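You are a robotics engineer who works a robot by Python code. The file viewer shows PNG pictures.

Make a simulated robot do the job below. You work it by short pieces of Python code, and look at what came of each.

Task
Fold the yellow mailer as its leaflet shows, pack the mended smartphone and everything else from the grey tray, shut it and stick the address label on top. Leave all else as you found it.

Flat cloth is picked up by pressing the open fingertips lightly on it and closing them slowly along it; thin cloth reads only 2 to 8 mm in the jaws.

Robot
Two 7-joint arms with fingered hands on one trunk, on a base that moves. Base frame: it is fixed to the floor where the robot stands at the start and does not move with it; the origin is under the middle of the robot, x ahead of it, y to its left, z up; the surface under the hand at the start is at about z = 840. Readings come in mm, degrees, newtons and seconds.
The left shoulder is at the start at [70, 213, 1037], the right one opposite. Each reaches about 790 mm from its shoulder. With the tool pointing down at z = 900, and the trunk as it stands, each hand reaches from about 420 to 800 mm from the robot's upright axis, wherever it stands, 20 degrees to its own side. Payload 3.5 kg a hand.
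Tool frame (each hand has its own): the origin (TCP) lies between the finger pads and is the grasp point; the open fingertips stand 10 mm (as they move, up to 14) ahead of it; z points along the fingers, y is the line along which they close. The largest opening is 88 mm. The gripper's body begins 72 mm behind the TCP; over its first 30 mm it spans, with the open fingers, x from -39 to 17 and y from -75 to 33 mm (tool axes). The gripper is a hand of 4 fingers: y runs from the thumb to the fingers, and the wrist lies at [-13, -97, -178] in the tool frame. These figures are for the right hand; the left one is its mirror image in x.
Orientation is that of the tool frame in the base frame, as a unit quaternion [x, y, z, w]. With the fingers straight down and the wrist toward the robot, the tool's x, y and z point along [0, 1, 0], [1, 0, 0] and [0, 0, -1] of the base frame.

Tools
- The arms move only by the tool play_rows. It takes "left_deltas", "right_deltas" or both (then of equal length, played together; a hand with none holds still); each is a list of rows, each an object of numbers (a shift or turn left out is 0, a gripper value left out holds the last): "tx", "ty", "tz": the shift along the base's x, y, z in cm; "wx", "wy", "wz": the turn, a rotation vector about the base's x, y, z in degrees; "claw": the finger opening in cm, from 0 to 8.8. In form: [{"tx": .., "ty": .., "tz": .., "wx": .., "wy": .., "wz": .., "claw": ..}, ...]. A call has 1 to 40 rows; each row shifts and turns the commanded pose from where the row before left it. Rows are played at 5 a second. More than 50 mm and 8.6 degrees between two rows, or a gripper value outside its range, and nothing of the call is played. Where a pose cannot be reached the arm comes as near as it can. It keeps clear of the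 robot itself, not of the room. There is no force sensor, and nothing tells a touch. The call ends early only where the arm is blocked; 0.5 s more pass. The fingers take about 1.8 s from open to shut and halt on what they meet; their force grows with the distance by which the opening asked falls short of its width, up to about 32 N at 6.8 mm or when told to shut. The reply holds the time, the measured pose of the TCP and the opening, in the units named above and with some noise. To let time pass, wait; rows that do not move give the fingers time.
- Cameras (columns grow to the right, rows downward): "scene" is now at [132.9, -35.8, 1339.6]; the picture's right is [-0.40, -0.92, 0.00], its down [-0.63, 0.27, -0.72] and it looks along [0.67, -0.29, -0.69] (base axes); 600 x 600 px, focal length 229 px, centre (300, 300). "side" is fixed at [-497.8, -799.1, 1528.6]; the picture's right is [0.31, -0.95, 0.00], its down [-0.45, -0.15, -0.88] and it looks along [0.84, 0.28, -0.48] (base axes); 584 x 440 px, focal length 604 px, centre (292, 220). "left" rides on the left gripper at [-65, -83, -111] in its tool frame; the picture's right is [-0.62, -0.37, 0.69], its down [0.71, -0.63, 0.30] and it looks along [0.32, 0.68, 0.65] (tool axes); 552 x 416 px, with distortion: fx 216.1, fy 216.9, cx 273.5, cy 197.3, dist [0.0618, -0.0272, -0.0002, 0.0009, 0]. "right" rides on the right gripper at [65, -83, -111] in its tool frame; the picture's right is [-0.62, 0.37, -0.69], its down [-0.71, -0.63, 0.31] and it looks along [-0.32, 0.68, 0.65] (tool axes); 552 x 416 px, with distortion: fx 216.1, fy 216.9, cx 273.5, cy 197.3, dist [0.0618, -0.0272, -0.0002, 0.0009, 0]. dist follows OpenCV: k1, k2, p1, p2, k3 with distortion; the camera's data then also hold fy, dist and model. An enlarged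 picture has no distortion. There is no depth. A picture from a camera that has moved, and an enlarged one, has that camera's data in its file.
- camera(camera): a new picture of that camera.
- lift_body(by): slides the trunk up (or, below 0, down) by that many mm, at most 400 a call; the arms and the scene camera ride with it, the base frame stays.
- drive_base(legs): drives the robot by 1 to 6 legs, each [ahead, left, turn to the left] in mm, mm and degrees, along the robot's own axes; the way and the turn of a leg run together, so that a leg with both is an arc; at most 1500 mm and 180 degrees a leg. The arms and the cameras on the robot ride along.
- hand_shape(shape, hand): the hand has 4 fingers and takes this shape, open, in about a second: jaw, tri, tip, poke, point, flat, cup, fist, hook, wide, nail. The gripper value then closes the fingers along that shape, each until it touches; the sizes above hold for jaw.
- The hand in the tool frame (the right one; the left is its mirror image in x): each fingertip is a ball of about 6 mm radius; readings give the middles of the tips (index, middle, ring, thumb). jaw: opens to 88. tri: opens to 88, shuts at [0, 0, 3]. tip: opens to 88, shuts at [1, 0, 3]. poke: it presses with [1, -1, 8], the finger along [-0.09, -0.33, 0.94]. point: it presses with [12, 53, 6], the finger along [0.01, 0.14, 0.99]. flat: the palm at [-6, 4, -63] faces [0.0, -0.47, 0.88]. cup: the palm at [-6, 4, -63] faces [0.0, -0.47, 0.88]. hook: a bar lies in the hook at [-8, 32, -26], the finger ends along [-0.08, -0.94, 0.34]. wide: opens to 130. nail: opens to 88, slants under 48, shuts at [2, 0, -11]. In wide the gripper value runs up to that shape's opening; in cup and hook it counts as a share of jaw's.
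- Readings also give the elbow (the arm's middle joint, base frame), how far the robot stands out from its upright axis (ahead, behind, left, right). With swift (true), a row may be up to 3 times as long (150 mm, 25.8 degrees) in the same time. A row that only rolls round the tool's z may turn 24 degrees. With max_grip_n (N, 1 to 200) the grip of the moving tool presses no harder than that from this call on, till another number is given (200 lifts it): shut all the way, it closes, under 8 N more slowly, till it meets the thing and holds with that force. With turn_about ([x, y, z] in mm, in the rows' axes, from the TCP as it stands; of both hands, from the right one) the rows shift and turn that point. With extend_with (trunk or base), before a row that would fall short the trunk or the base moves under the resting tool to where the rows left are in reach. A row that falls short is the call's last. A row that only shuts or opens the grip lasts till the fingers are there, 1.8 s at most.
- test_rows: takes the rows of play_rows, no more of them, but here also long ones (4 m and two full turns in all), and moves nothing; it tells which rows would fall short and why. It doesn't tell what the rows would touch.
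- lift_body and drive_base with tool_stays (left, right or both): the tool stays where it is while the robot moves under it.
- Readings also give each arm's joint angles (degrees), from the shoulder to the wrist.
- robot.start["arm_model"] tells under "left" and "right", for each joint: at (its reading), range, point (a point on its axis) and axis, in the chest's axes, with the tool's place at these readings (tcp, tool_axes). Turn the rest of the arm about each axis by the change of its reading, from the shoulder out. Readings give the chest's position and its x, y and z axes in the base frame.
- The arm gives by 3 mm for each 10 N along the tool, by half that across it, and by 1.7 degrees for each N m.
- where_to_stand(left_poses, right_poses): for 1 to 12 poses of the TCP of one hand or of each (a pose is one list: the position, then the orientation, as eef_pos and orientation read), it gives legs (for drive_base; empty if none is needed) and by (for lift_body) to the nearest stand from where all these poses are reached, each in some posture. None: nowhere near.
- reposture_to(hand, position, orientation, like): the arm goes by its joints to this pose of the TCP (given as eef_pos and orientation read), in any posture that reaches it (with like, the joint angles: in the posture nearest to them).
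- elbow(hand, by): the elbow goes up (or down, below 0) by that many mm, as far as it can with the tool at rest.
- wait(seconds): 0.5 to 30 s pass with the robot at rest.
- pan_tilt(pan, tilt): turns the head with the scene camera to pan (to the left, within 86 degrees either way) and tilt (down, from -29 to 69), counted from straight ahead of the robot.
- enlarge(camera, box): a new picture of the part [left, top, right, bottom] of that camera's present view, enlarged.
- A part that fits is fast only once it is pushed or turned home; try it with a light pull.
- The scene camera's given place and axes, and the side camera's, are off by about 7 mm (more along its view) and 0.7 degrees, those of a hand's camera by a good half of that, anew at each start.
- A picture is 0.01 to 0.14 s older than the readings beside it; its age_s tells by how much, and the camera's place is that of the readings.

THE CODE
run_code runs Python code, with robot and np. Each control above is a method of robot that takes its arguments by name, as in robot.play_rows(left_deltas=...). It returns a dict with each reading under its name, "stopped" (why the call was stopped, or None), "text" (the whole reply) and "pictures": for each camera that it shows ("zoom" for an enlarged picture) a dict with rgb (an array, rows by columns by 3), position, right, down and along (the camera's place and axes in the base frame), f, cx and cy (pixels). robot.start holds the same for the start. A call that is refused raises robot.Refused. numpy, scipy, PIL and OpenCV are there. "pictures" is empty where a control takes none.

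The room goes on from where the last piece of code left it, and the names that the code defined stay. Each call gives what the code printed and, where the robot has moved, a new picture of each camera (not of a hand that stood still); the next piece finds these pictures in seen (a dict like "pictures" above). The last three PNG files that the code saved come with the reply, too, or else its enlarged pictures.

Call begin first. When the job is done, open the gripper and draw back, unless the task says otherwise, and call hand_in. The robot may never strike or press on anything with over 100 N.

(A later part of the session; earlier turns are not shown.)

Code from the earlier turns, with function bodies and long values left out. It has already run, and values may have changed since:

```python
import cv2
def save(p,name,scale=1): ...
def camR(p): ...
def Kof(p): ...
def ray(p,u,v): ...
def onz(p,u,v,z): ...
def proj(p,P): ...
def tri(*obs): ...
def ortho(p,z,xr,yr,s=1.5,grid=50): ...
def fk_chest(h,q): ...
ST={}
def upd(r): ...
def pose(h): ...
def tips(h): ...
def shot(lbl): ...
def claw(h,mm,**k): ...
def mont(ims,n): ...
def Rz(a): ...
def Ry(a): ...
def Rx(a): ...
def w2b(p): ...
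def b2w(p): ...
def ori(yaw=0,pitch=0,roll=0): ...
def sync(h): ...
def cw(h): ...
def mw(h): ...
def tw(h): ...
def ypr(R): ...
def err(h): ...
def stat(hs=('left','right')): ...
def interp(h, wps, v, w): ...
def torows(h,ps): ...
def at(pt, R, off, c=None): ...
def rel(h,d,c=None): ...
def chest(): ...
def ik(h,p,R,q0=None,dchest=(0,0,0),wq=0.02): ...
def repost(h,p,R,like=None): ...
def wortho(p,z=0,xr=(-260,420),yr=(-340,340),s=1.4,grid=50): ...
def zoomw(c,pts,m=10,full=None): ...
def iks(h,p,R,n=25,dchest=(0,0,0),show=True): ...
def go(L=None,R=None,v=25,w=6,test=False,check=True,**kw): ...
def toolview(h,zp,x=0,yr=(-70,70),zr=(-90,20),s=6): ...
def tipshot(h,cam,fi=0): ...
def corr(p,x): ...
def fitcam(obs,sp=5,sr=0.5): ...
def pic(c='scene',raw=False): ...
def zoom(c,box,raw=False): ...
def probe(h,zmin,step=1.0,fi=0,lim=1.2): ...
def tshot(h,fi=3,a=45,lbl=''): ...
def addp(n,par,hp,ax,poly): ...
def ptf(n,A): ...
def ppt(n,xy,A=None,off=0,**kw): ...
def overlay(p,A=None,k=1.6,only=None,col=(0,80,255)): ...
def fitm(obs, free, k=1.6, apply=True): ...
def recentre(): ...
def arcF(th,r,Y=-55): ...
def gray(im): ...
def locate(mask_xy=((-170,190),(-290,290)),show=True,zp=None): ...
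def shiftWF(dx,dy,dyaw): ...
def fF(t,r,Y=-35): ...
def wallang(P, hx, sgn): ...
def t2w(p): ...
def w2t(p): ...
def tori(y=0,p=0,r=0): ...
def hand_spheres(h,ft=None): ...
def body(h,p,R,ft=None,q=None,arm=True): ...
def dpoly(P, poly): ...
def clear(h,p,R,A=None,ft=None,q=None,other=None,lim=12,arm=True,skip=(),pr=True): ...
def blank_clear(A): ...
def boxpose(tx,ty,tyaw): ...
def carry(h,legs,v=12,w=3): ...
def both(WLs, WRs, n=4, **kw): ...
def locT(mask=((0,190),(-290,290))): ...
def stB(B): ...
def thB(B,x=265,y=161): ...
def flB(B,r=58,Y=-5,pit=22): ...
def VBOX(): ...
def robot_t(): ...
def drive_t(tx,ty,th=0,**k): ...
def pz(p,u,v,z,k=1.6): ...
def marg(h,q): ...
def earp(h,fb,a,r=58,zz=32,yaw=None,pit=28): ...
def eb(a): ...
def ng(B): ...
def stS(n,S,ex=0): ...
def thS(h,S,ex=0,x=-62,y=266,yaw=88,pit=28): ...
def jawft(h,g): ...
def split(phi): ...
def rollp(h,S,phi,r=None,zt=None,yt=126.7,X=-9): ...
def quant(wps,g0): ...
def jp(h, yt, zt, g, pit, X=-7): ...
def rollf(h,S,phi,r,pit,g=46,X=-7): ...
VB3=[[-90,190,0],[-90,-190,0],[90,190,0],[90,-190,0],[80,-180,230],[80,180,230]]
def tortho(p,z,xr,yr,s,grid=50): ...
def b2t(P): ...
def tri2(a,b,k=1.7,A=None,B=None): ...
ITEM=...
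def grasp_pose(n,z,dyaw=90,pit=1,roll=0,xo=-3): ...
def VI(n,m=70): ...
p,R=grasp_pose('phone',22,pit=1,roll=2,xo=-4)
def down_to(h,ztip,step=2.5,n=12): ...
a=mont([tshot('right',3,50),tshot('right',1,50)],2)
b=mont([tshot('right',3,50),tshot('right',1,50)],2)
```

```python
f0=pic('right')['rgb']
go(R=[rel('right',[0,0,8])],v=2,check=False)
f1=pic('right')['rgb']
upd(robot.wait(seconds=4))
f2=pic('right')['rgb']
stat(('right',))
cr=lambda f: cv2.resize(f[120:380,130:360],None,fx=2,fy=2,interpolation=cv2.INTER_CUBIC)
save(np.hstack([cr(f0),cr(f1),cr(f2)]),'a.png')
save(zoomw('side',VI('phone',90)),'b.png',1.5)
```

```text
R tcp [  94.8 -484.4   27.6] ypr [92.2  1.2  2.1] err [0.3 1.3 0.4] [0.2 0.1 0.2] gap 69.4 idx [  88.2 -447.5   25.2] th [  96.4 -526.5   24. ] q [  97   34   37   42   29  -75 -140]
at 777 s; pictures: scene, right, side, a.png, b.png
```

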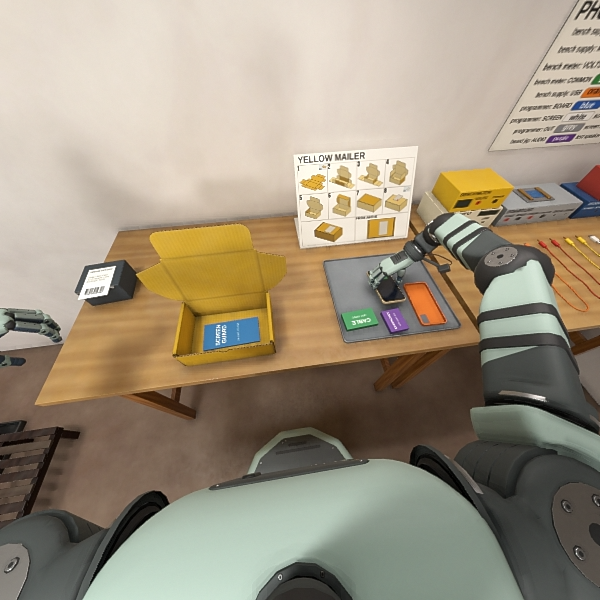

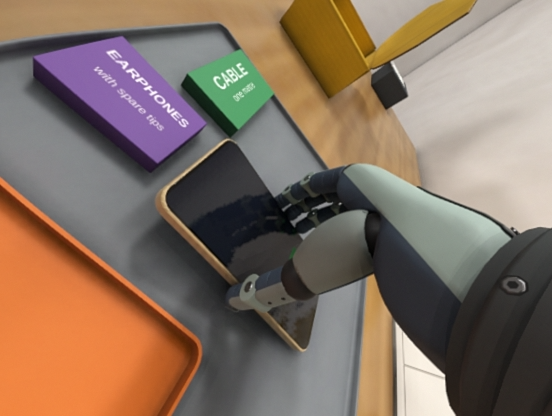

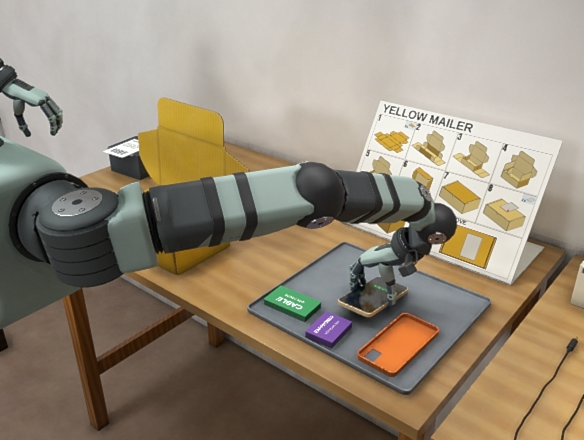

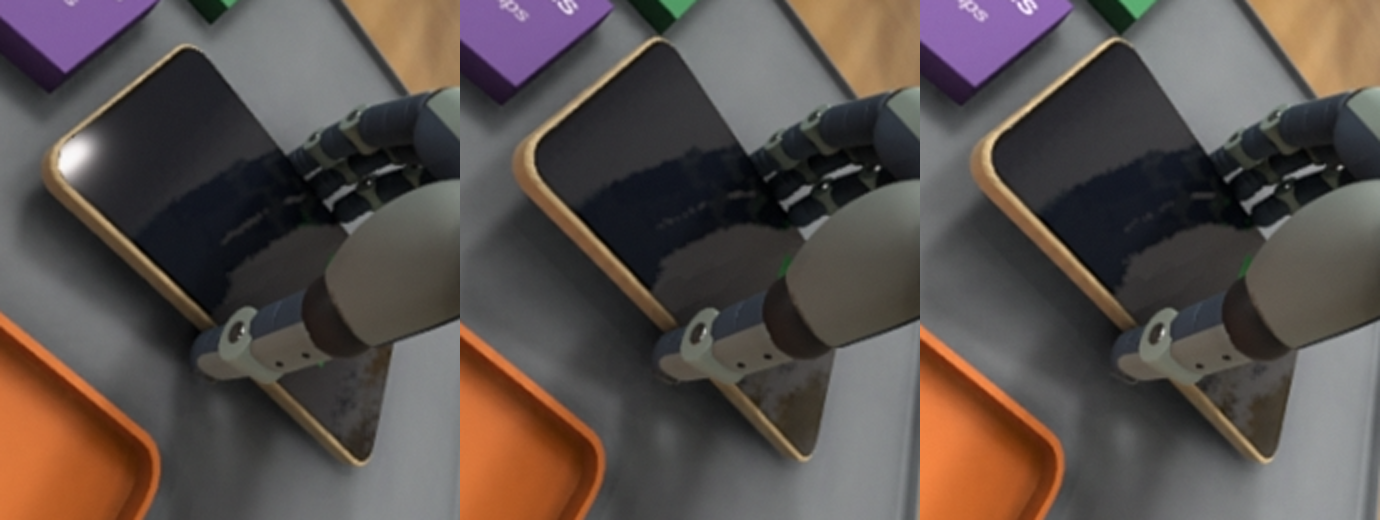

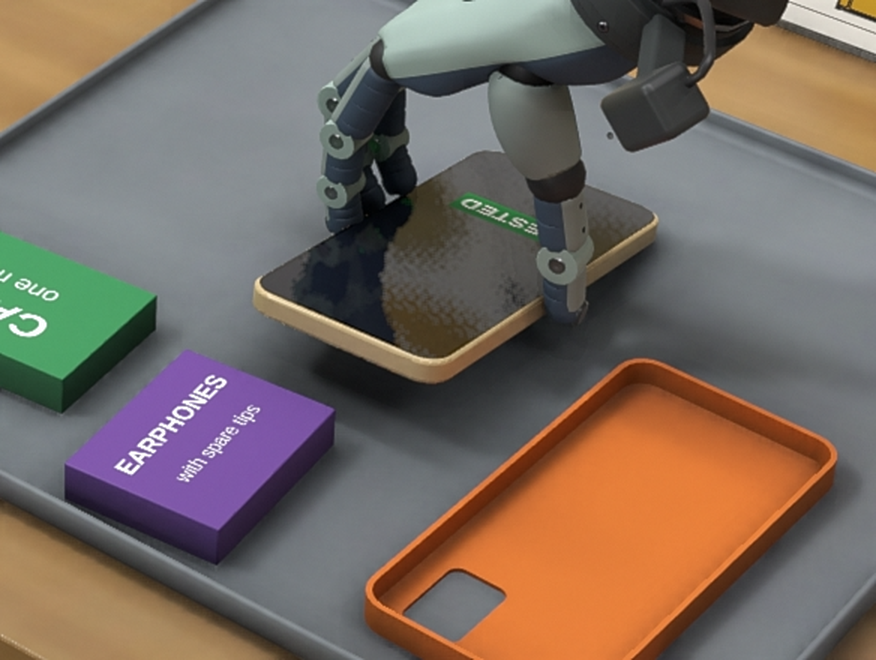

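```python
go(R=[rel('right',[0,0,-15])],v=2,check=False)
stat(('right',))
claw('right',86)
upd(robot.wait(seconds=0.5))
p,R=grasp_pose('phone',17,pit=1,roll=7,xo=-2)
p=p+[0,-2,0]
go(R=[rel('right',[0,0,5]),(p,R)],v=3,w=2)
stat(('right',)); print(w2t(tw('right')).round(1))
z=zoomw('scene',VI('phone',110))
save(tortho(z,10.5,(100,330),(-600,-380),4,grid=20),'a.png')
save(zoomw('side',VI('phone',90)),'b.png',1.5)
```

```text
R tcp [  94.7 -482.4   20.4] ypr [92.2  1.4  1.8] err [0.2 3.3 8.2] [ 0.5 -0.2  0.2] gap 35.5 idx [  89.6 -462.    18.1] th [  95.  -507.7   18. ] q [  96   34   37   40   27  -76 -140]
R tcp [  96.2 -488.2   22.4] ypr [92.3  1.8  6.5] err [-0.3 -0.7  5.2] [ 0.8 -0.5  0.3] gap 80.3 idx [  89.1 -438.7   21.5] th [  98.  -536.5   20.2] q [  90   28   33   25   22  -88 -133]
[[ 209.1 -438.7   21.5]
 [ 222.2 -441.8   18.8]
 [ 236.8 -438.2   20.6]
 [ 218.  -536.5   20.2]]
at 783 s; pictures: scene, right, side, a.png, b.png
```

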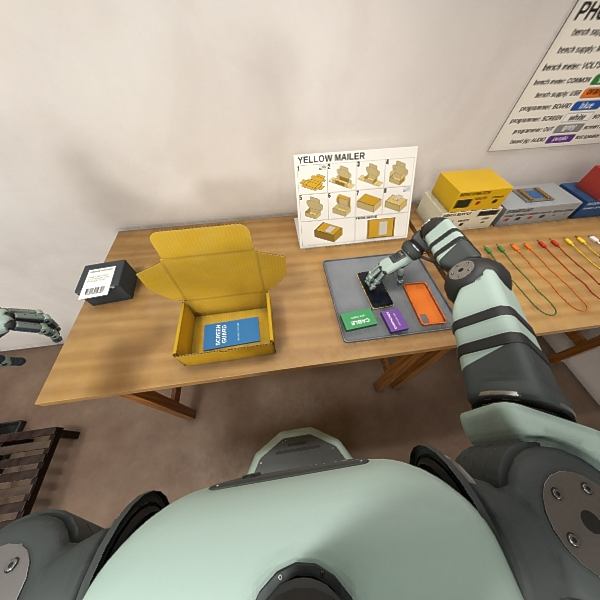

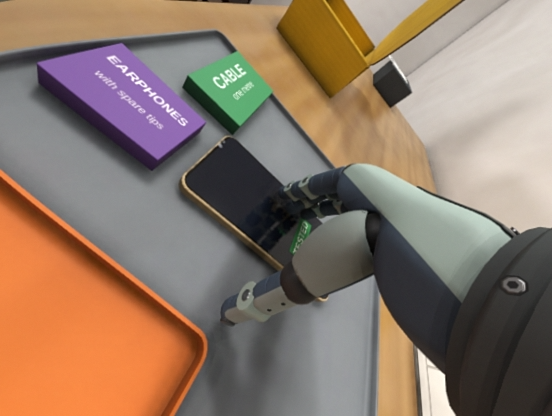

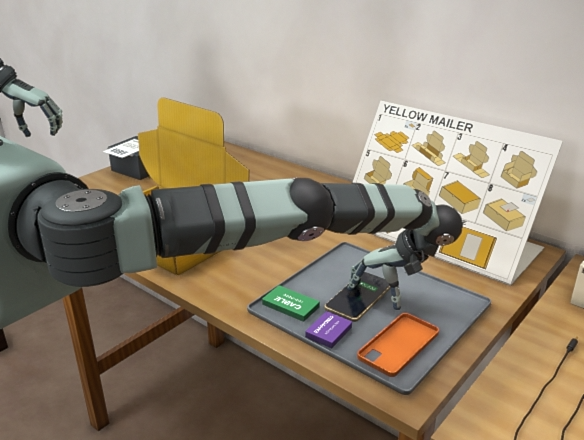

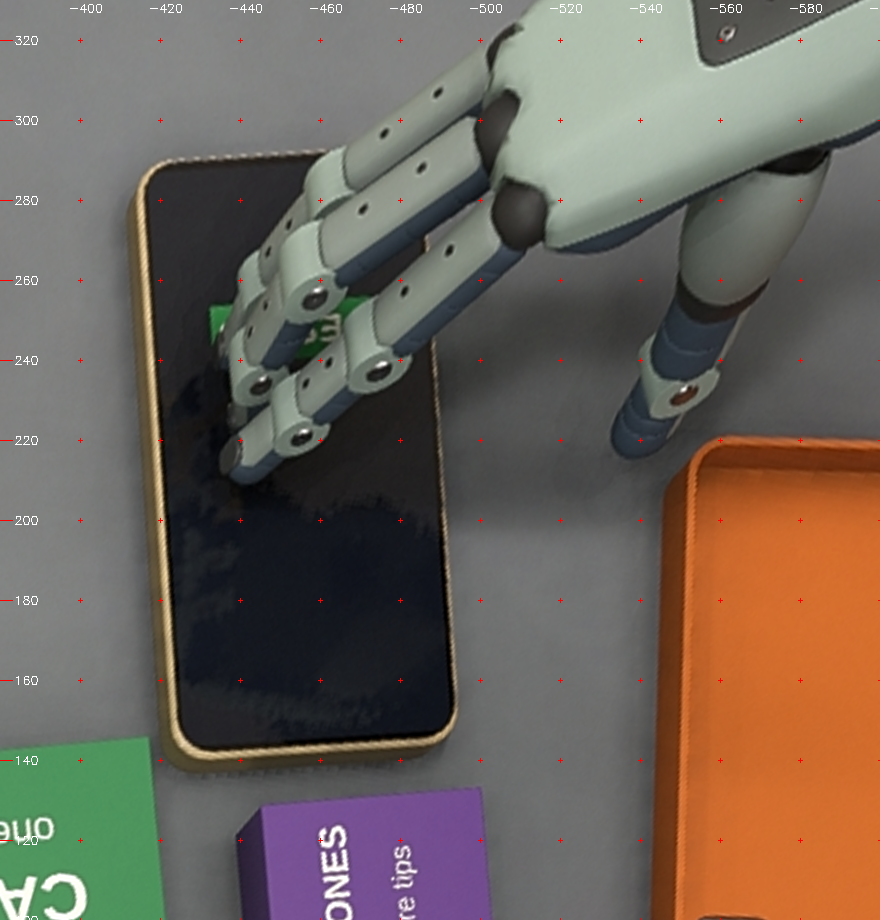

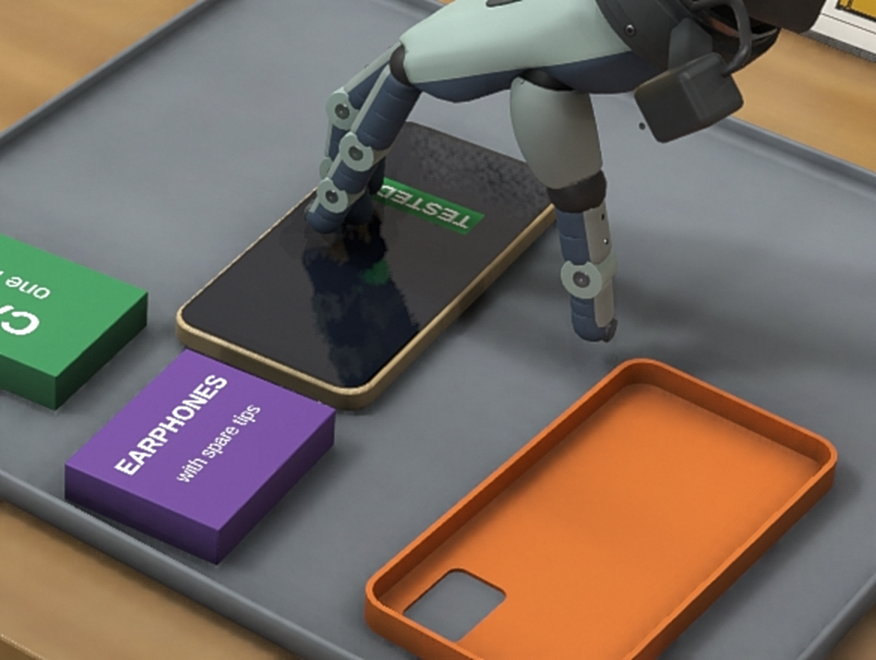

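```python
go(R=[rel('right',[0,0,10])],v=5,check=False)
go(R=[rel('right',[0,0,70])],v=15)
for s in ['tri','jaw','wide']:
    upd(robot.hand_shape(shape=s,hand='right'))
    for g in (84,70):
        claw('right',g); upd(robot.wait(seconds=0.5))
        print(s,g,np.array(ST['right_fingertips']).round(1).tolist())
    if s=='tri': save(zoomw('side',[tw('right').mean(0)+np.array([a,b,c]) for a in(-70,70) for b in(-70,70) for c in (-10,90)]),'b.png',1.3)
go(R=[(t2w([130,-600,160]),tori(50,1,2))],v=25)
z=zoomw('scene',VI('phone',130))
save(tortho(z,11.5,(40,330),(-560,-300),3.5,grid=20),'a.png')
save(zoomw('scene',[t2w([a,b,10]) for a in(135,300) for b in (-410,-500)]),'c.png',1.5)
```

```text
tri 84 [[7.1, 46.7, 3.1], [-7.3, 47.4, 3.0], [-21.8, -5.3, -47.4], [-0.3, -47.5, 2.6]]
tri 70 [[7.0, 40.4, 2.1], [-6.8, 41.3, 2.8], [-20.7, -6.4, -46.2], [0.0, -42.1, 2.5]]
jaw 84 [[5.0, 47.1, 2.6], [-9.3, 47.7, 2.2], [-22.6, 47.8, -0.1], [-0.3, -49.3, 1.3]]
jaw 70 [[4.1, 41.3, 4.6], [-8.7, 41.4, 2.5], [-23.5, 42.0, 0.2], [0.2, -41.1, 2.0]]
wide 84 [[4.5, 46.3, 2.2], [-9.7, 48.0, 3.2], [-23.2, 47.4, 0.0], [-0.6, -48.3, 1.8]]
wide 70 [[5.0, 40.9, 3.3], [-9.4, 41.0, 3.8], [-23.0, 42.8, -0.3], [-0.3, -42.1, 2.1]]
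at 799 s; pictures: scene, right, side, b.png, a.png, c.png
```

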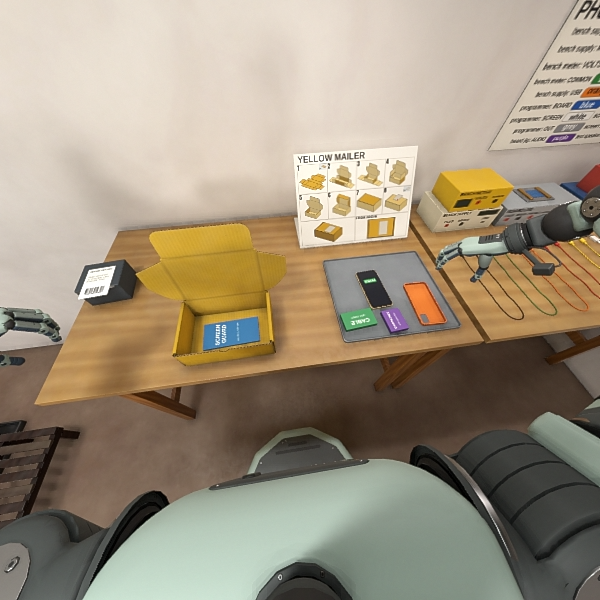

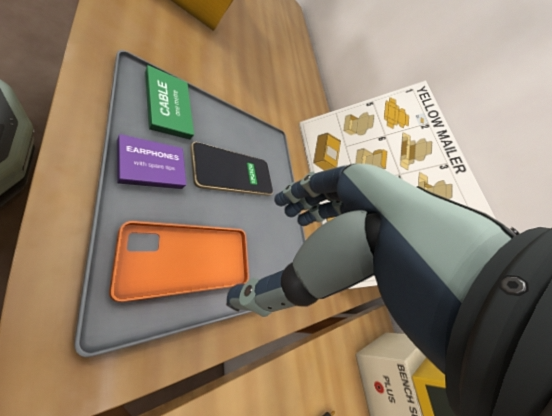

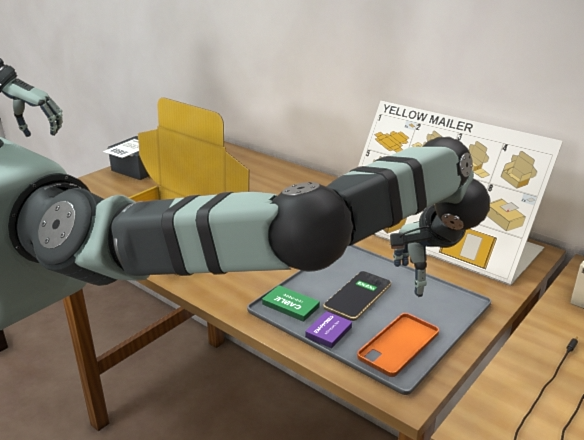

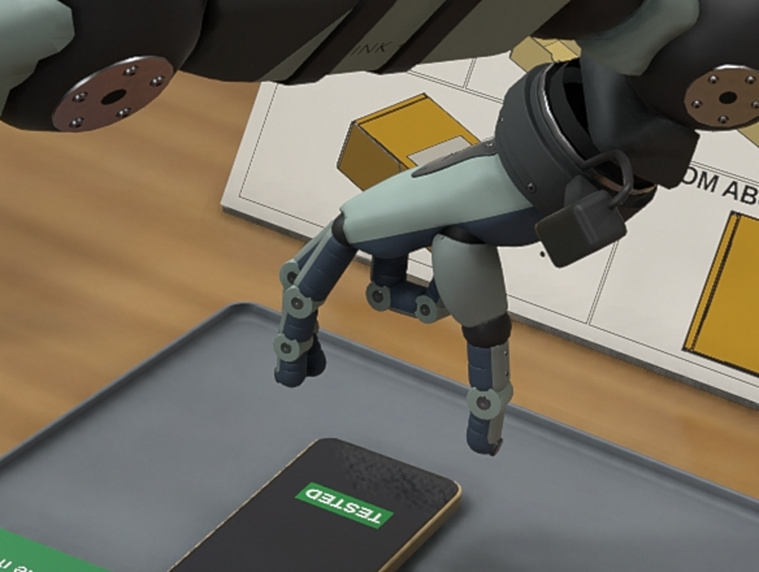

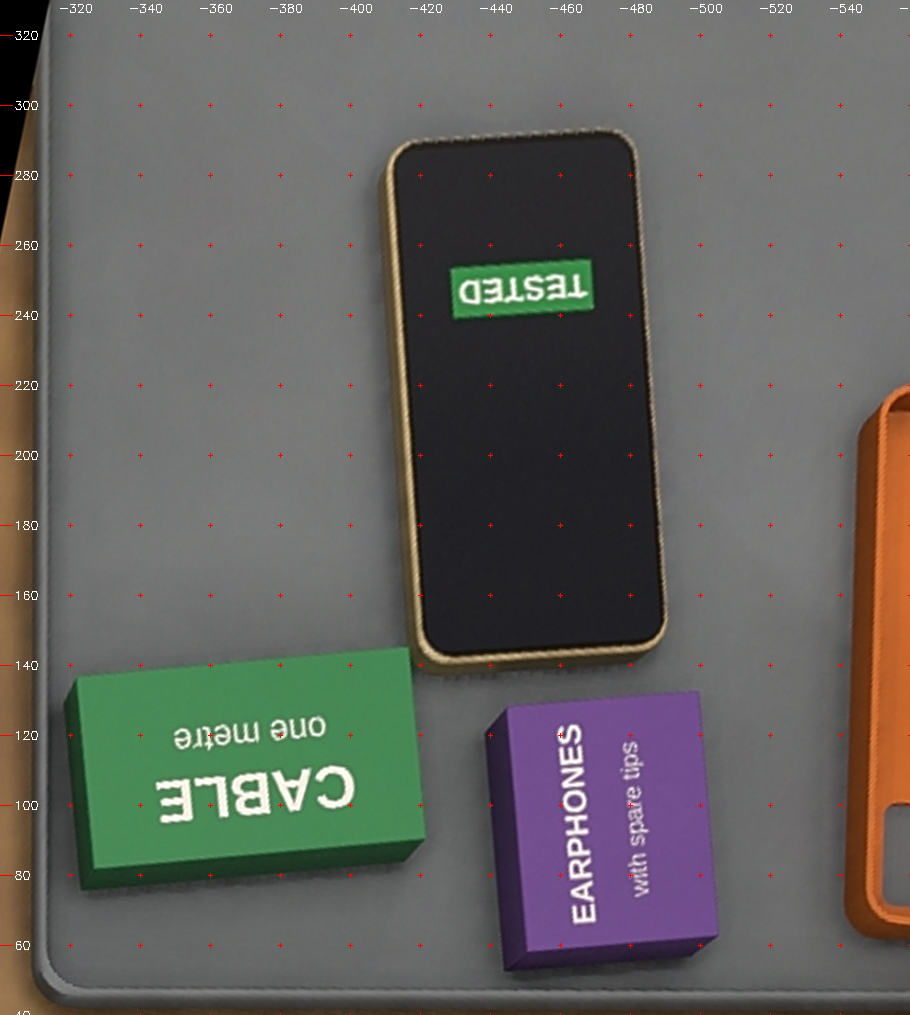

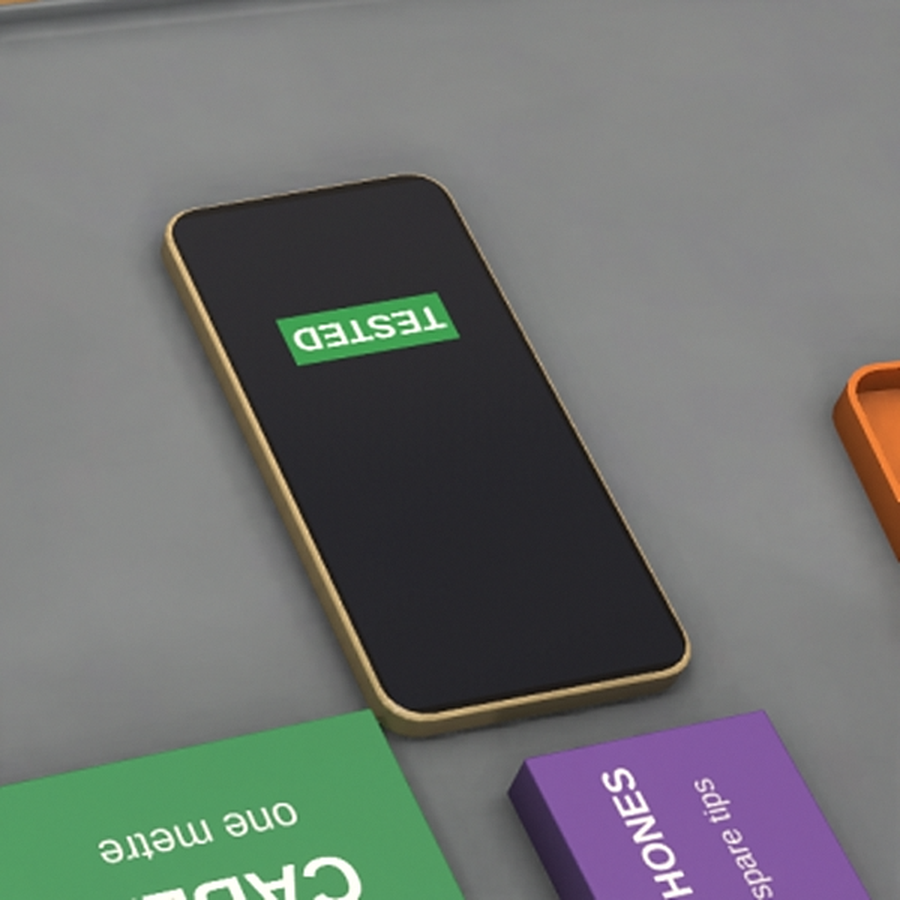

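```python
ITEM['phone']=((216.7,-450.3),3.7,71,12)
upd(robot.hand_shape(shape='tri',hand='right'))
p,R=grasp_pose('phone',20,pit=0,roll=0,xo=0)
go(R=[(p+[0,0,110],R,84),(p+[0,0,20],R)],v=20,w=6)
go(R=[(p,R)],v=5)
def mtips(h,n=6):
    a=[]
    for i in range(n):
        upd(robot.wait(seconds=0.5)); a.append(tw(h))
    return np.mean(a,0)
stat(('right',)); print(w2t(mtips('right')).round(1))
save(zoomw('scene',VI('phone',110)),'a.png',1.3)
save(mont([tshot('right',3,60),tshot('right',1,60)],2),'b.png')
```

```text
R tcp [  97.3 -450.8   20.4] ypr [93.7  0.2  0.1] err [ 0.6 -0.5  0.4] [ 0.2  0.2 -0. ] gap 80.7 idx [  87.9 -403.4   17.9] th [ 100.7 -500.    19. ] q [  99   35   42   49   33  -66 -143]
[[ 207.7 -403.2   18.1]
 [ 221.3 -401.8   16.6]
 [ 239.1 -455.3   67.8]
 [ 220.8 -499.9   19.2]]
at 809 s; pictures: scene, right, side, a.png, b.png
```

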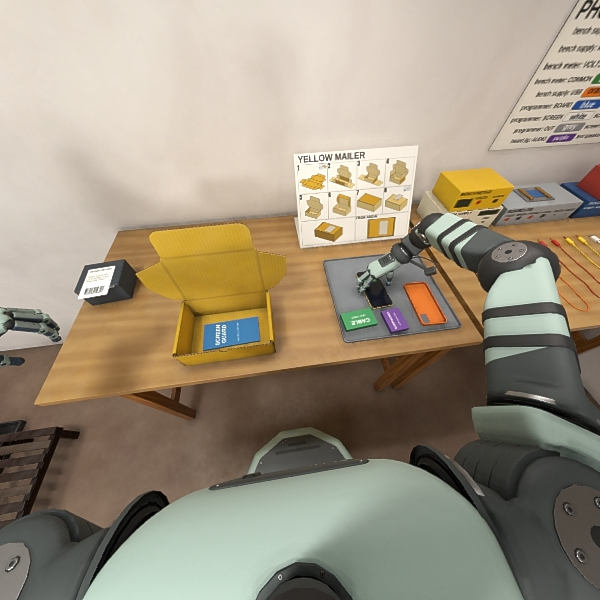

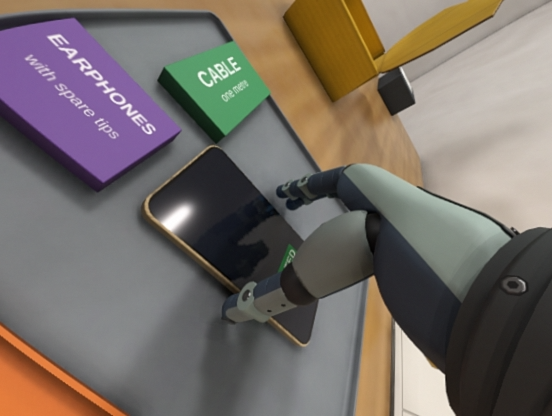

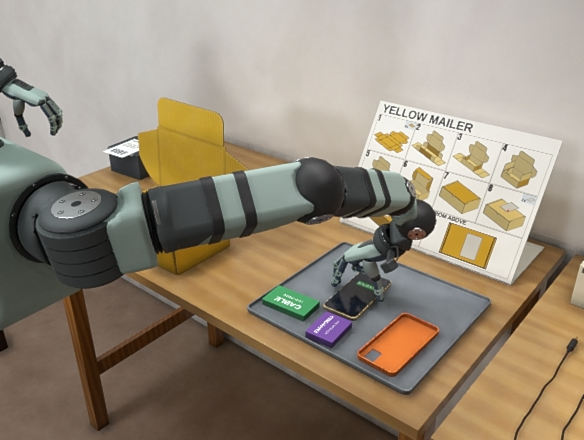

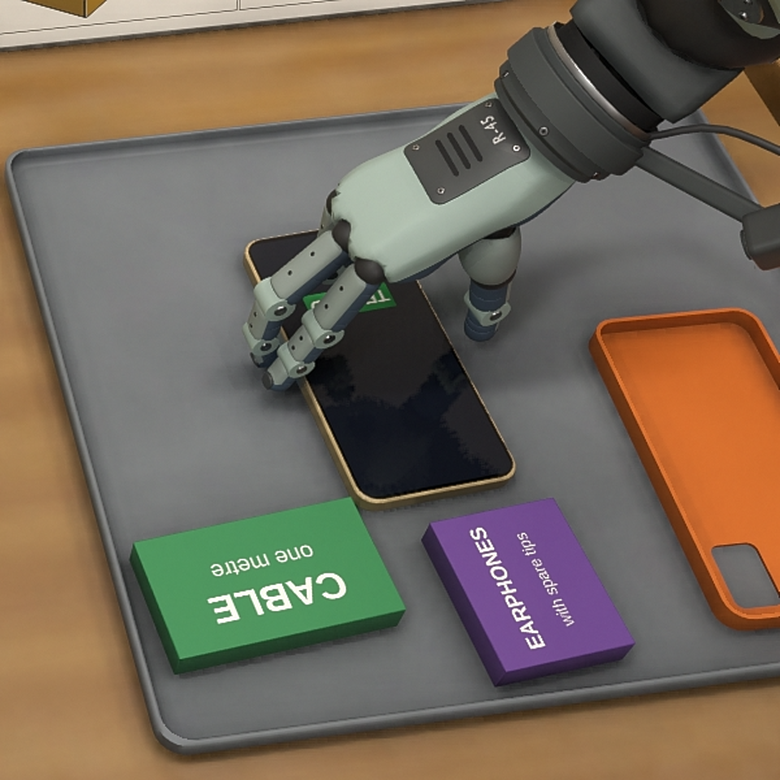

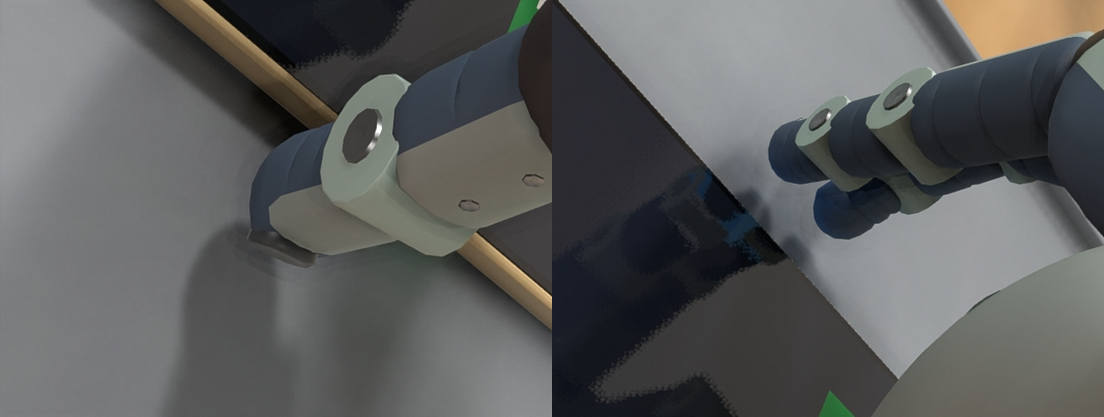

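```python
p,R=grasp_pose('phone',16,pit=1,roll=-3,xo=0)
go(R=[(p,R,80)],v=3,w=2)
down_to('right',9.6,step=2)
claw('right',60,max_grip_n=16)
upd(robot.wait(seconds=0.6))
stat(('right',)); print(w2t(tw('right')).round(1))
f0=pic('right')['rgb']
go(R=[rel('right',[0,0,10])],v=2,check=False)
f1=pic('right')['rgb']
upd(robot.wait(seconds=3))
f2=pic('right')['rgb']
stat(('right',)); print(w2t(tw('right')).round(1))
save(np.hstack([cr(f0),cr(f1),cr(f2)]),'a.png')
save(zoomw('side',VI('phone',90)),'b.png',1.5)
```

```text
[  96.7 -450.3   14. ] [-0.6  0.6 -0.3] [10.3 10.5 61.8 10.9]
[  96.7 -450.3   13. ] [-0.6  0.8 -0.4] [ 9.2  9.4 60.7  9.8]
R tcp [  96.8 -451.    14.3] ypr [93.7  1.  -2.7] err [ 0.1 -0.7  1.3] [-0.   0.3  0. ] gap 68.2 idx [  87.5 -411.9   10.5] th [  99.5 -491.    10.4] q [  98   38   44   53   32  -62 -144]
[[ 207.5 -411.9   10.5]
 [ 221.7 -411.7   12. ]
 [ 235.9 -456.2   67.6]
 [ 219.5 -491.    10.4]]
R tcp [  95.6 -450.7   22.7] ypr [93.6  1.  -2.9] err [-1.1 -0.4 -0.3] [ 0.   0.1 -0.1] gap 68.1 idx [  86.4 -411.6   18.9] th [  98.3 -490.7   18.8] q [ 100   38   44   54   32  -62 -143]
[[ 206.4 -411.6   18.9]
 [ 220.6 -411.5   20.5]
 [ 234.  -454.    78.6]
 [ 218.3 -490.7   18.8]]
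at 817 s; pictures: scene, right, side, a.png, b.png
```

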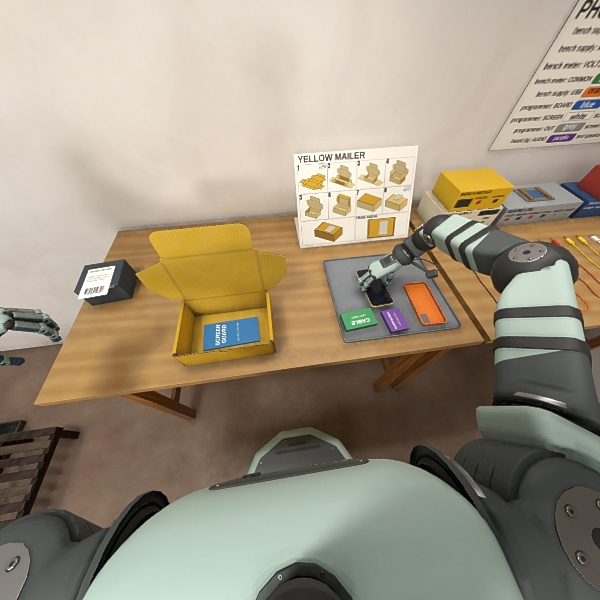

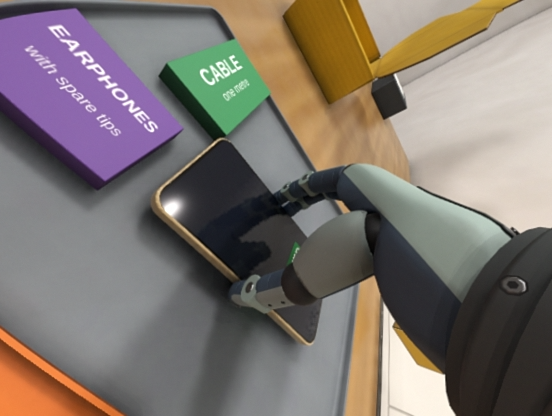

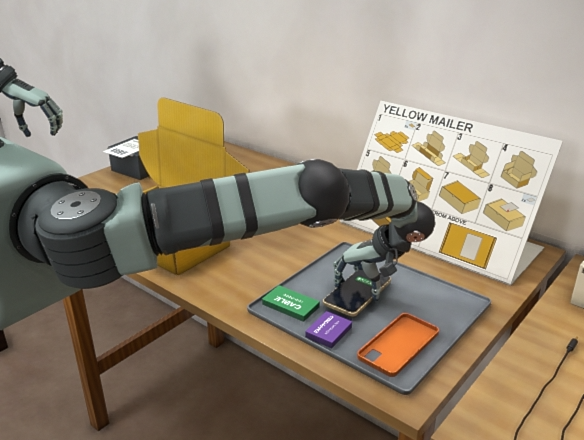

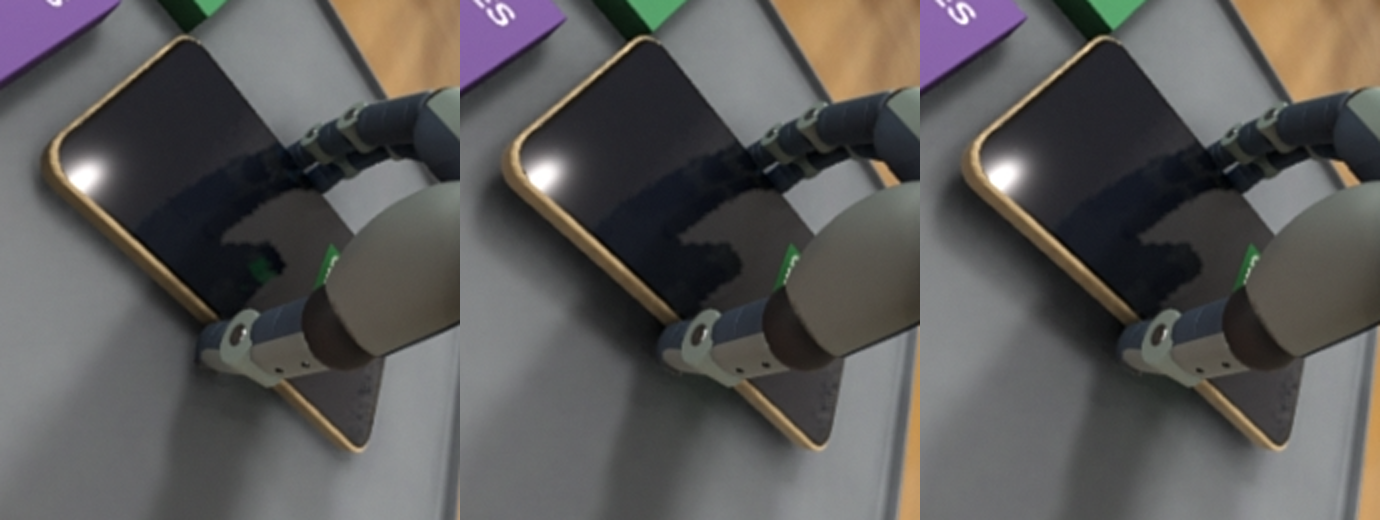

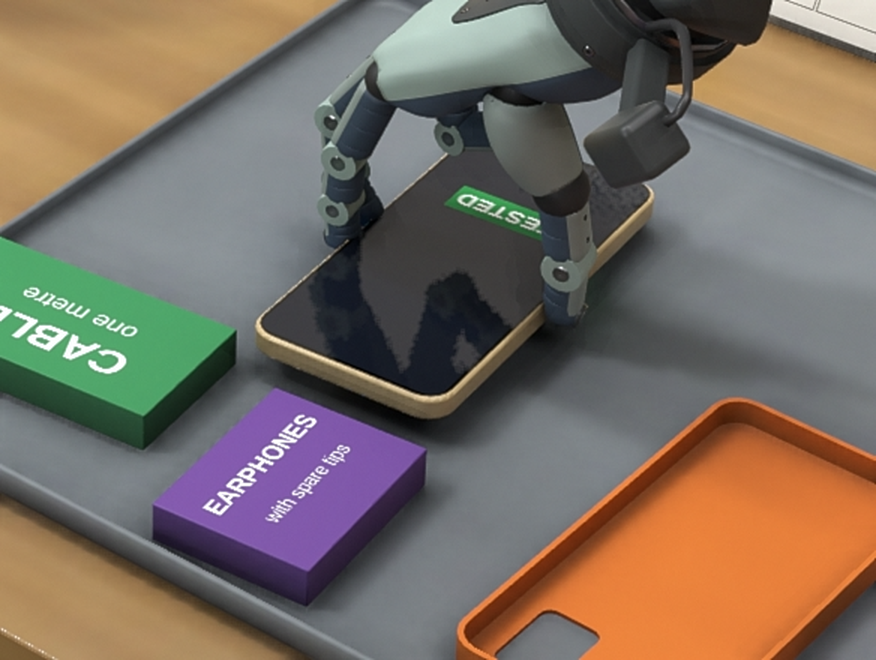

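```python
go(R=[rel('right',[25,0,1])],v=8,check=False)
f0=pic('right')['rgb']
p,R=cw('right')
go(R=[(p+[0,14,0],R),(p+[0,-14,0],R),(p+[0,14,0],R),(p,R),(p+[0,0,6],R),(p,R),(p+[0,0,6],R),(p,R),(p+[18,0,0],R),(p,R)],v=30,check=False)
f1=pic('right')['rgb']
upd(robot.wait(seconds=15))
f2=pic('right')['rgb']
stat(('right',)); print(np.array(ST['right_fingertips']).round(1))
save(np.hstack([cr(f0),cr(f1),cr(f2)]),'a.png')
save(mont([tshot('right',3,40),tshot('right',0,40)],2),'b.png')
```

```text
R tcp [ 119.8 -449.8   24.1] ypr [93.6  1.  -2.9] err [-1.9  0.5  0.1] [ 0.   0.1 -0.1] gap 68.2 idx [ 110.7 -411.2   20.4] th [ 122.5 -488.8   20.3] q [  96   31   44   39   34  -71 -146]
[[  6.9  39.1   4.1]
 [ -6.9  38.3   3.3]
 [-20.9  -3.5 -55. ]
 [ -0.1 -39.1   3.1]]
at 836 s; pictures: scene, right, side, a.png, b.png
```

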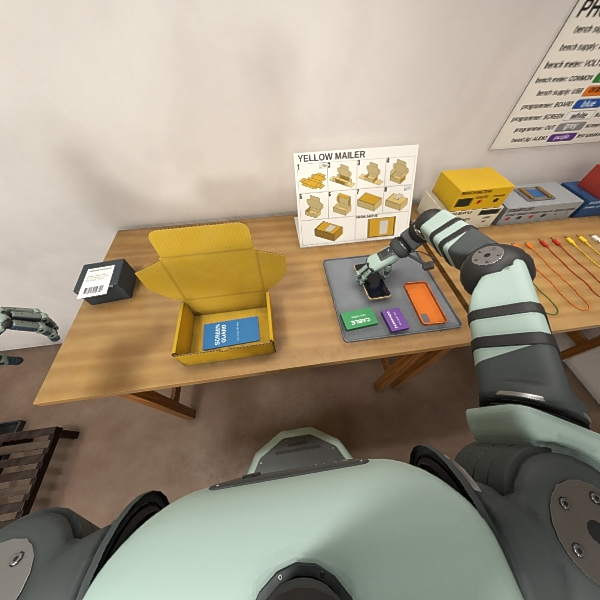

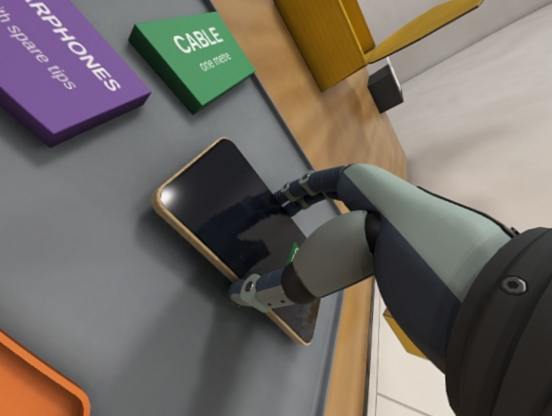

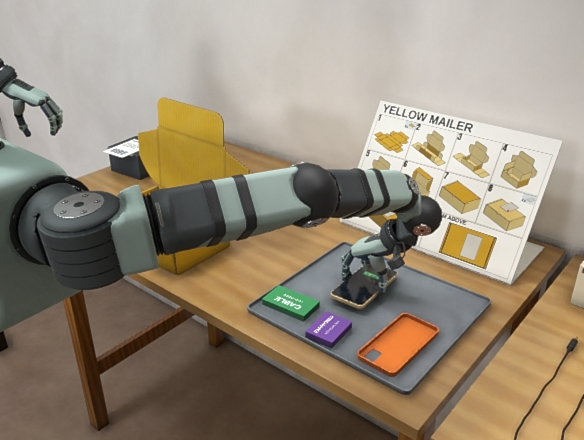

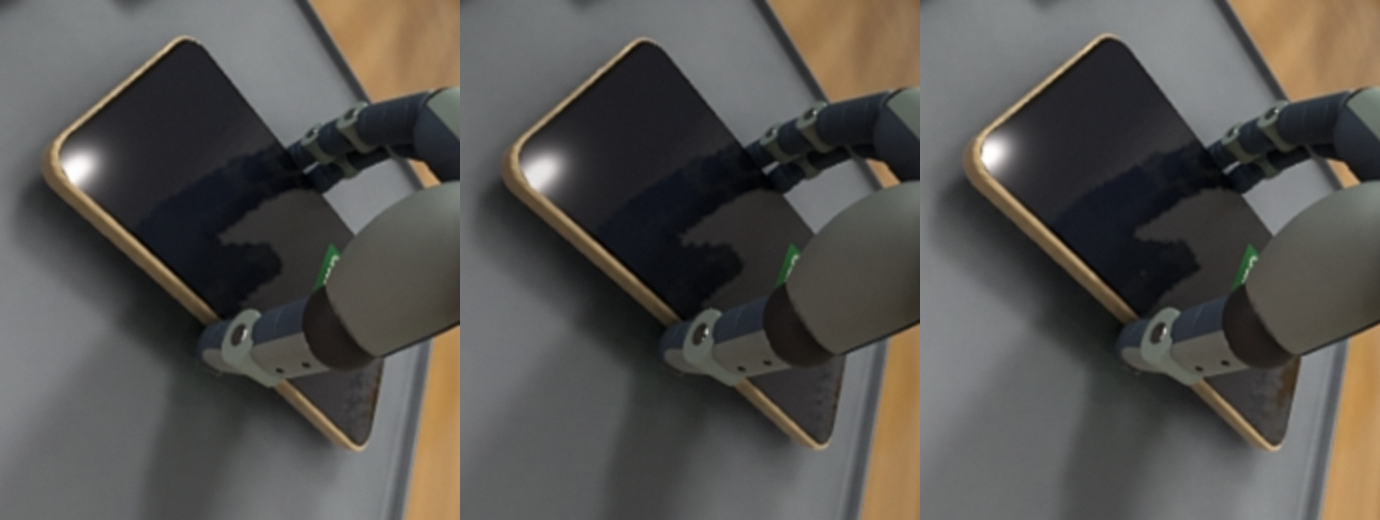

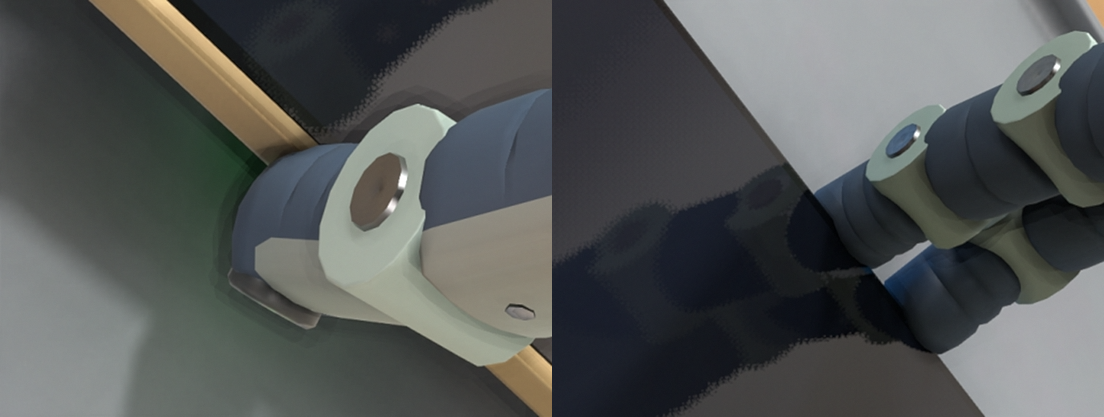

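```python
RP=lambda y: ori(y,1,-3)
go(R=[rel('right',[0,0,25])],v=6)
go(R=[(t2w([190,-430,55]),RP(70)),(t2w([135,-410,60]),RP(40))],v=12,w=4)
f0=pic('right')['rgb']
drive_t(-375,-20)
f1=pic('right')['rgb']
stat(('right',))
z=zoomw('scene',VB3,10)
save(wortho(z,8,(-100,100),(-130,130),4,grid=20),'b.png')
save(np.hstack([cr(f2),cr(f0),cr(f1)]),'a.png')
print(go(R=[([-20,-250,105],RP(20)),([-15,-170,108],RP(5)),([-5,-60,108],RP(0)),([3,1,105],RP(0)),([4,1,20],RP(0))],test=True))
```

```text
robot (array([-375.8,  -20.2,    0. ]), -0.09999999999999787)
R tcp [ -22.9 -284.6   59.2] ypr [40.   0.9 -3. ] err [0. 0. 0.] [0. 0. 0.] gap 68.5 idx [   2.8 -254.3   55.4] th [ -53.4 -309.7   55. ] q [103  72  68 116  42   4 -90]
20 rows: ok
True
at 845 s; pictures: scene, right, left, side, b.png, a.png
```

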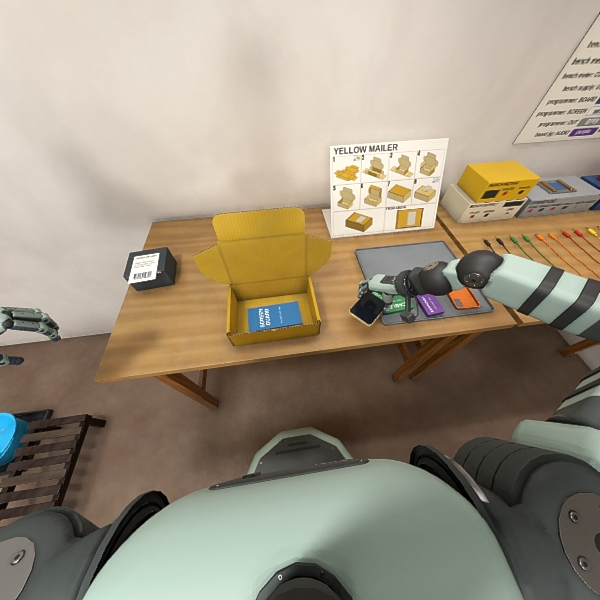

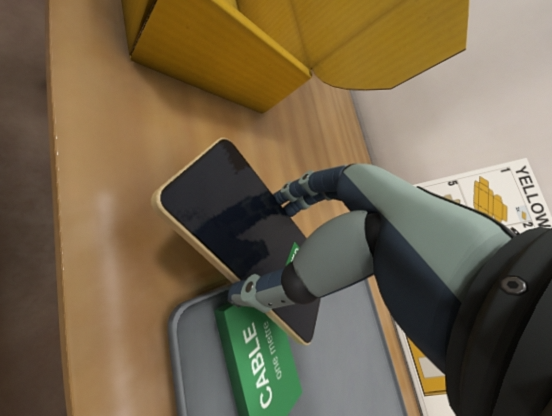

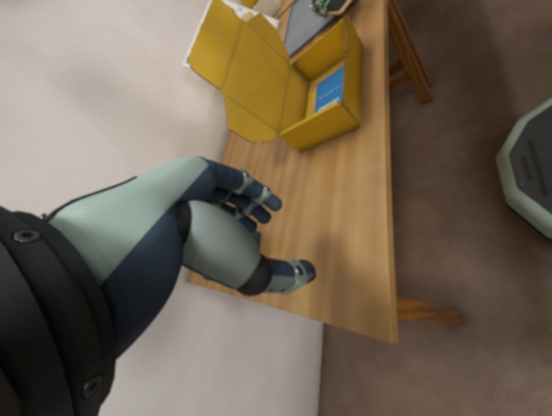

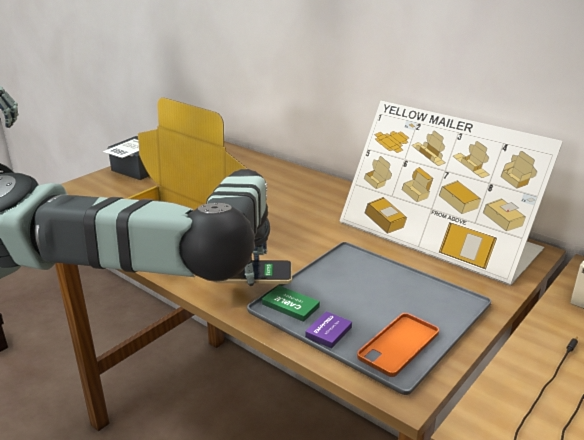

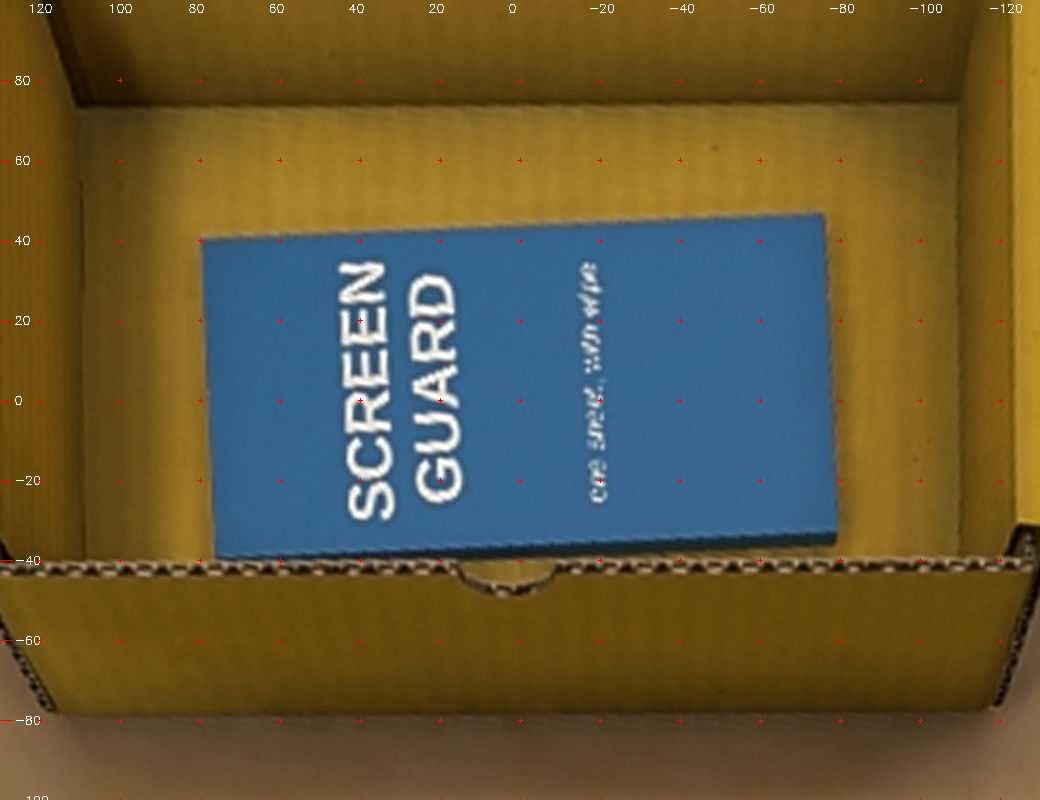

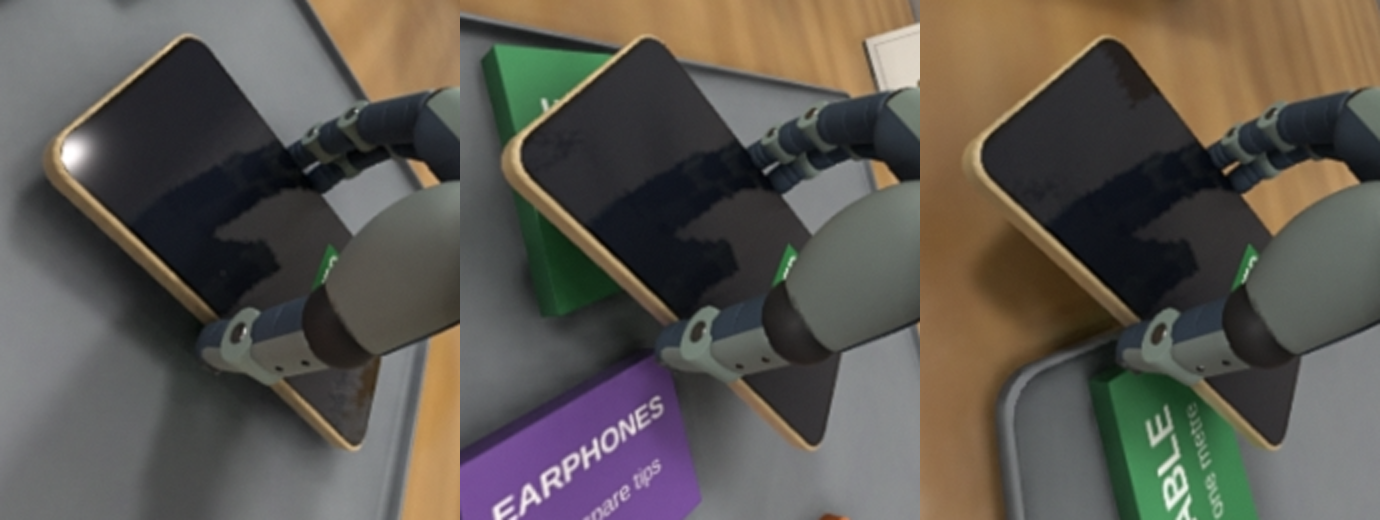

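```python
go(R=[([-20,-265,105],RP(22)),([-15,-170,108],RP(5)),([-5,-60,108],RP(2)),([3,0,105],RP(2)),([4,0,50],RP(2))],v=14,w=4)
go(R=[([4,0,24],RP(2))],v=5)
stat(('right',))
f0=pic('right')['rgb']
go(R=[([4,0,20.5],RP(2))],v=1.5,check=False)
stat(('right',))
f1=pic('right')['rgb']
save(np.hstack([cr(f0),cr(f1)]),'a.png')
save(mont([tshot('right',3,60),tshot('right',0,60)],2),'b.png')
```

```text
R tcp [ 5.7  3.1 25.8] ypr [ 2.1  1.2 -2.9] err [1.7 3.1 1.8] [ 0.1 -0.1  0.1] gap 68.5 idx [44.6 11.2 22.1] th [-33.7   1.9  21.4] q [108  -4  57  97  62  24   8]
R tcp [ 4.9  1.8 21.4] ypr [ 2.1  1.2 -2.9] err [0.9 1.8 0.9] [ 0.1 -0.1  0.1] gap 69.8 idx [43.8  9.9 17.7] th [-34.2   0.7  17.6] q [108  -5  56  97  62  24   8]
at 854 s; pictures: scene, right, side, a.png, b.png
```

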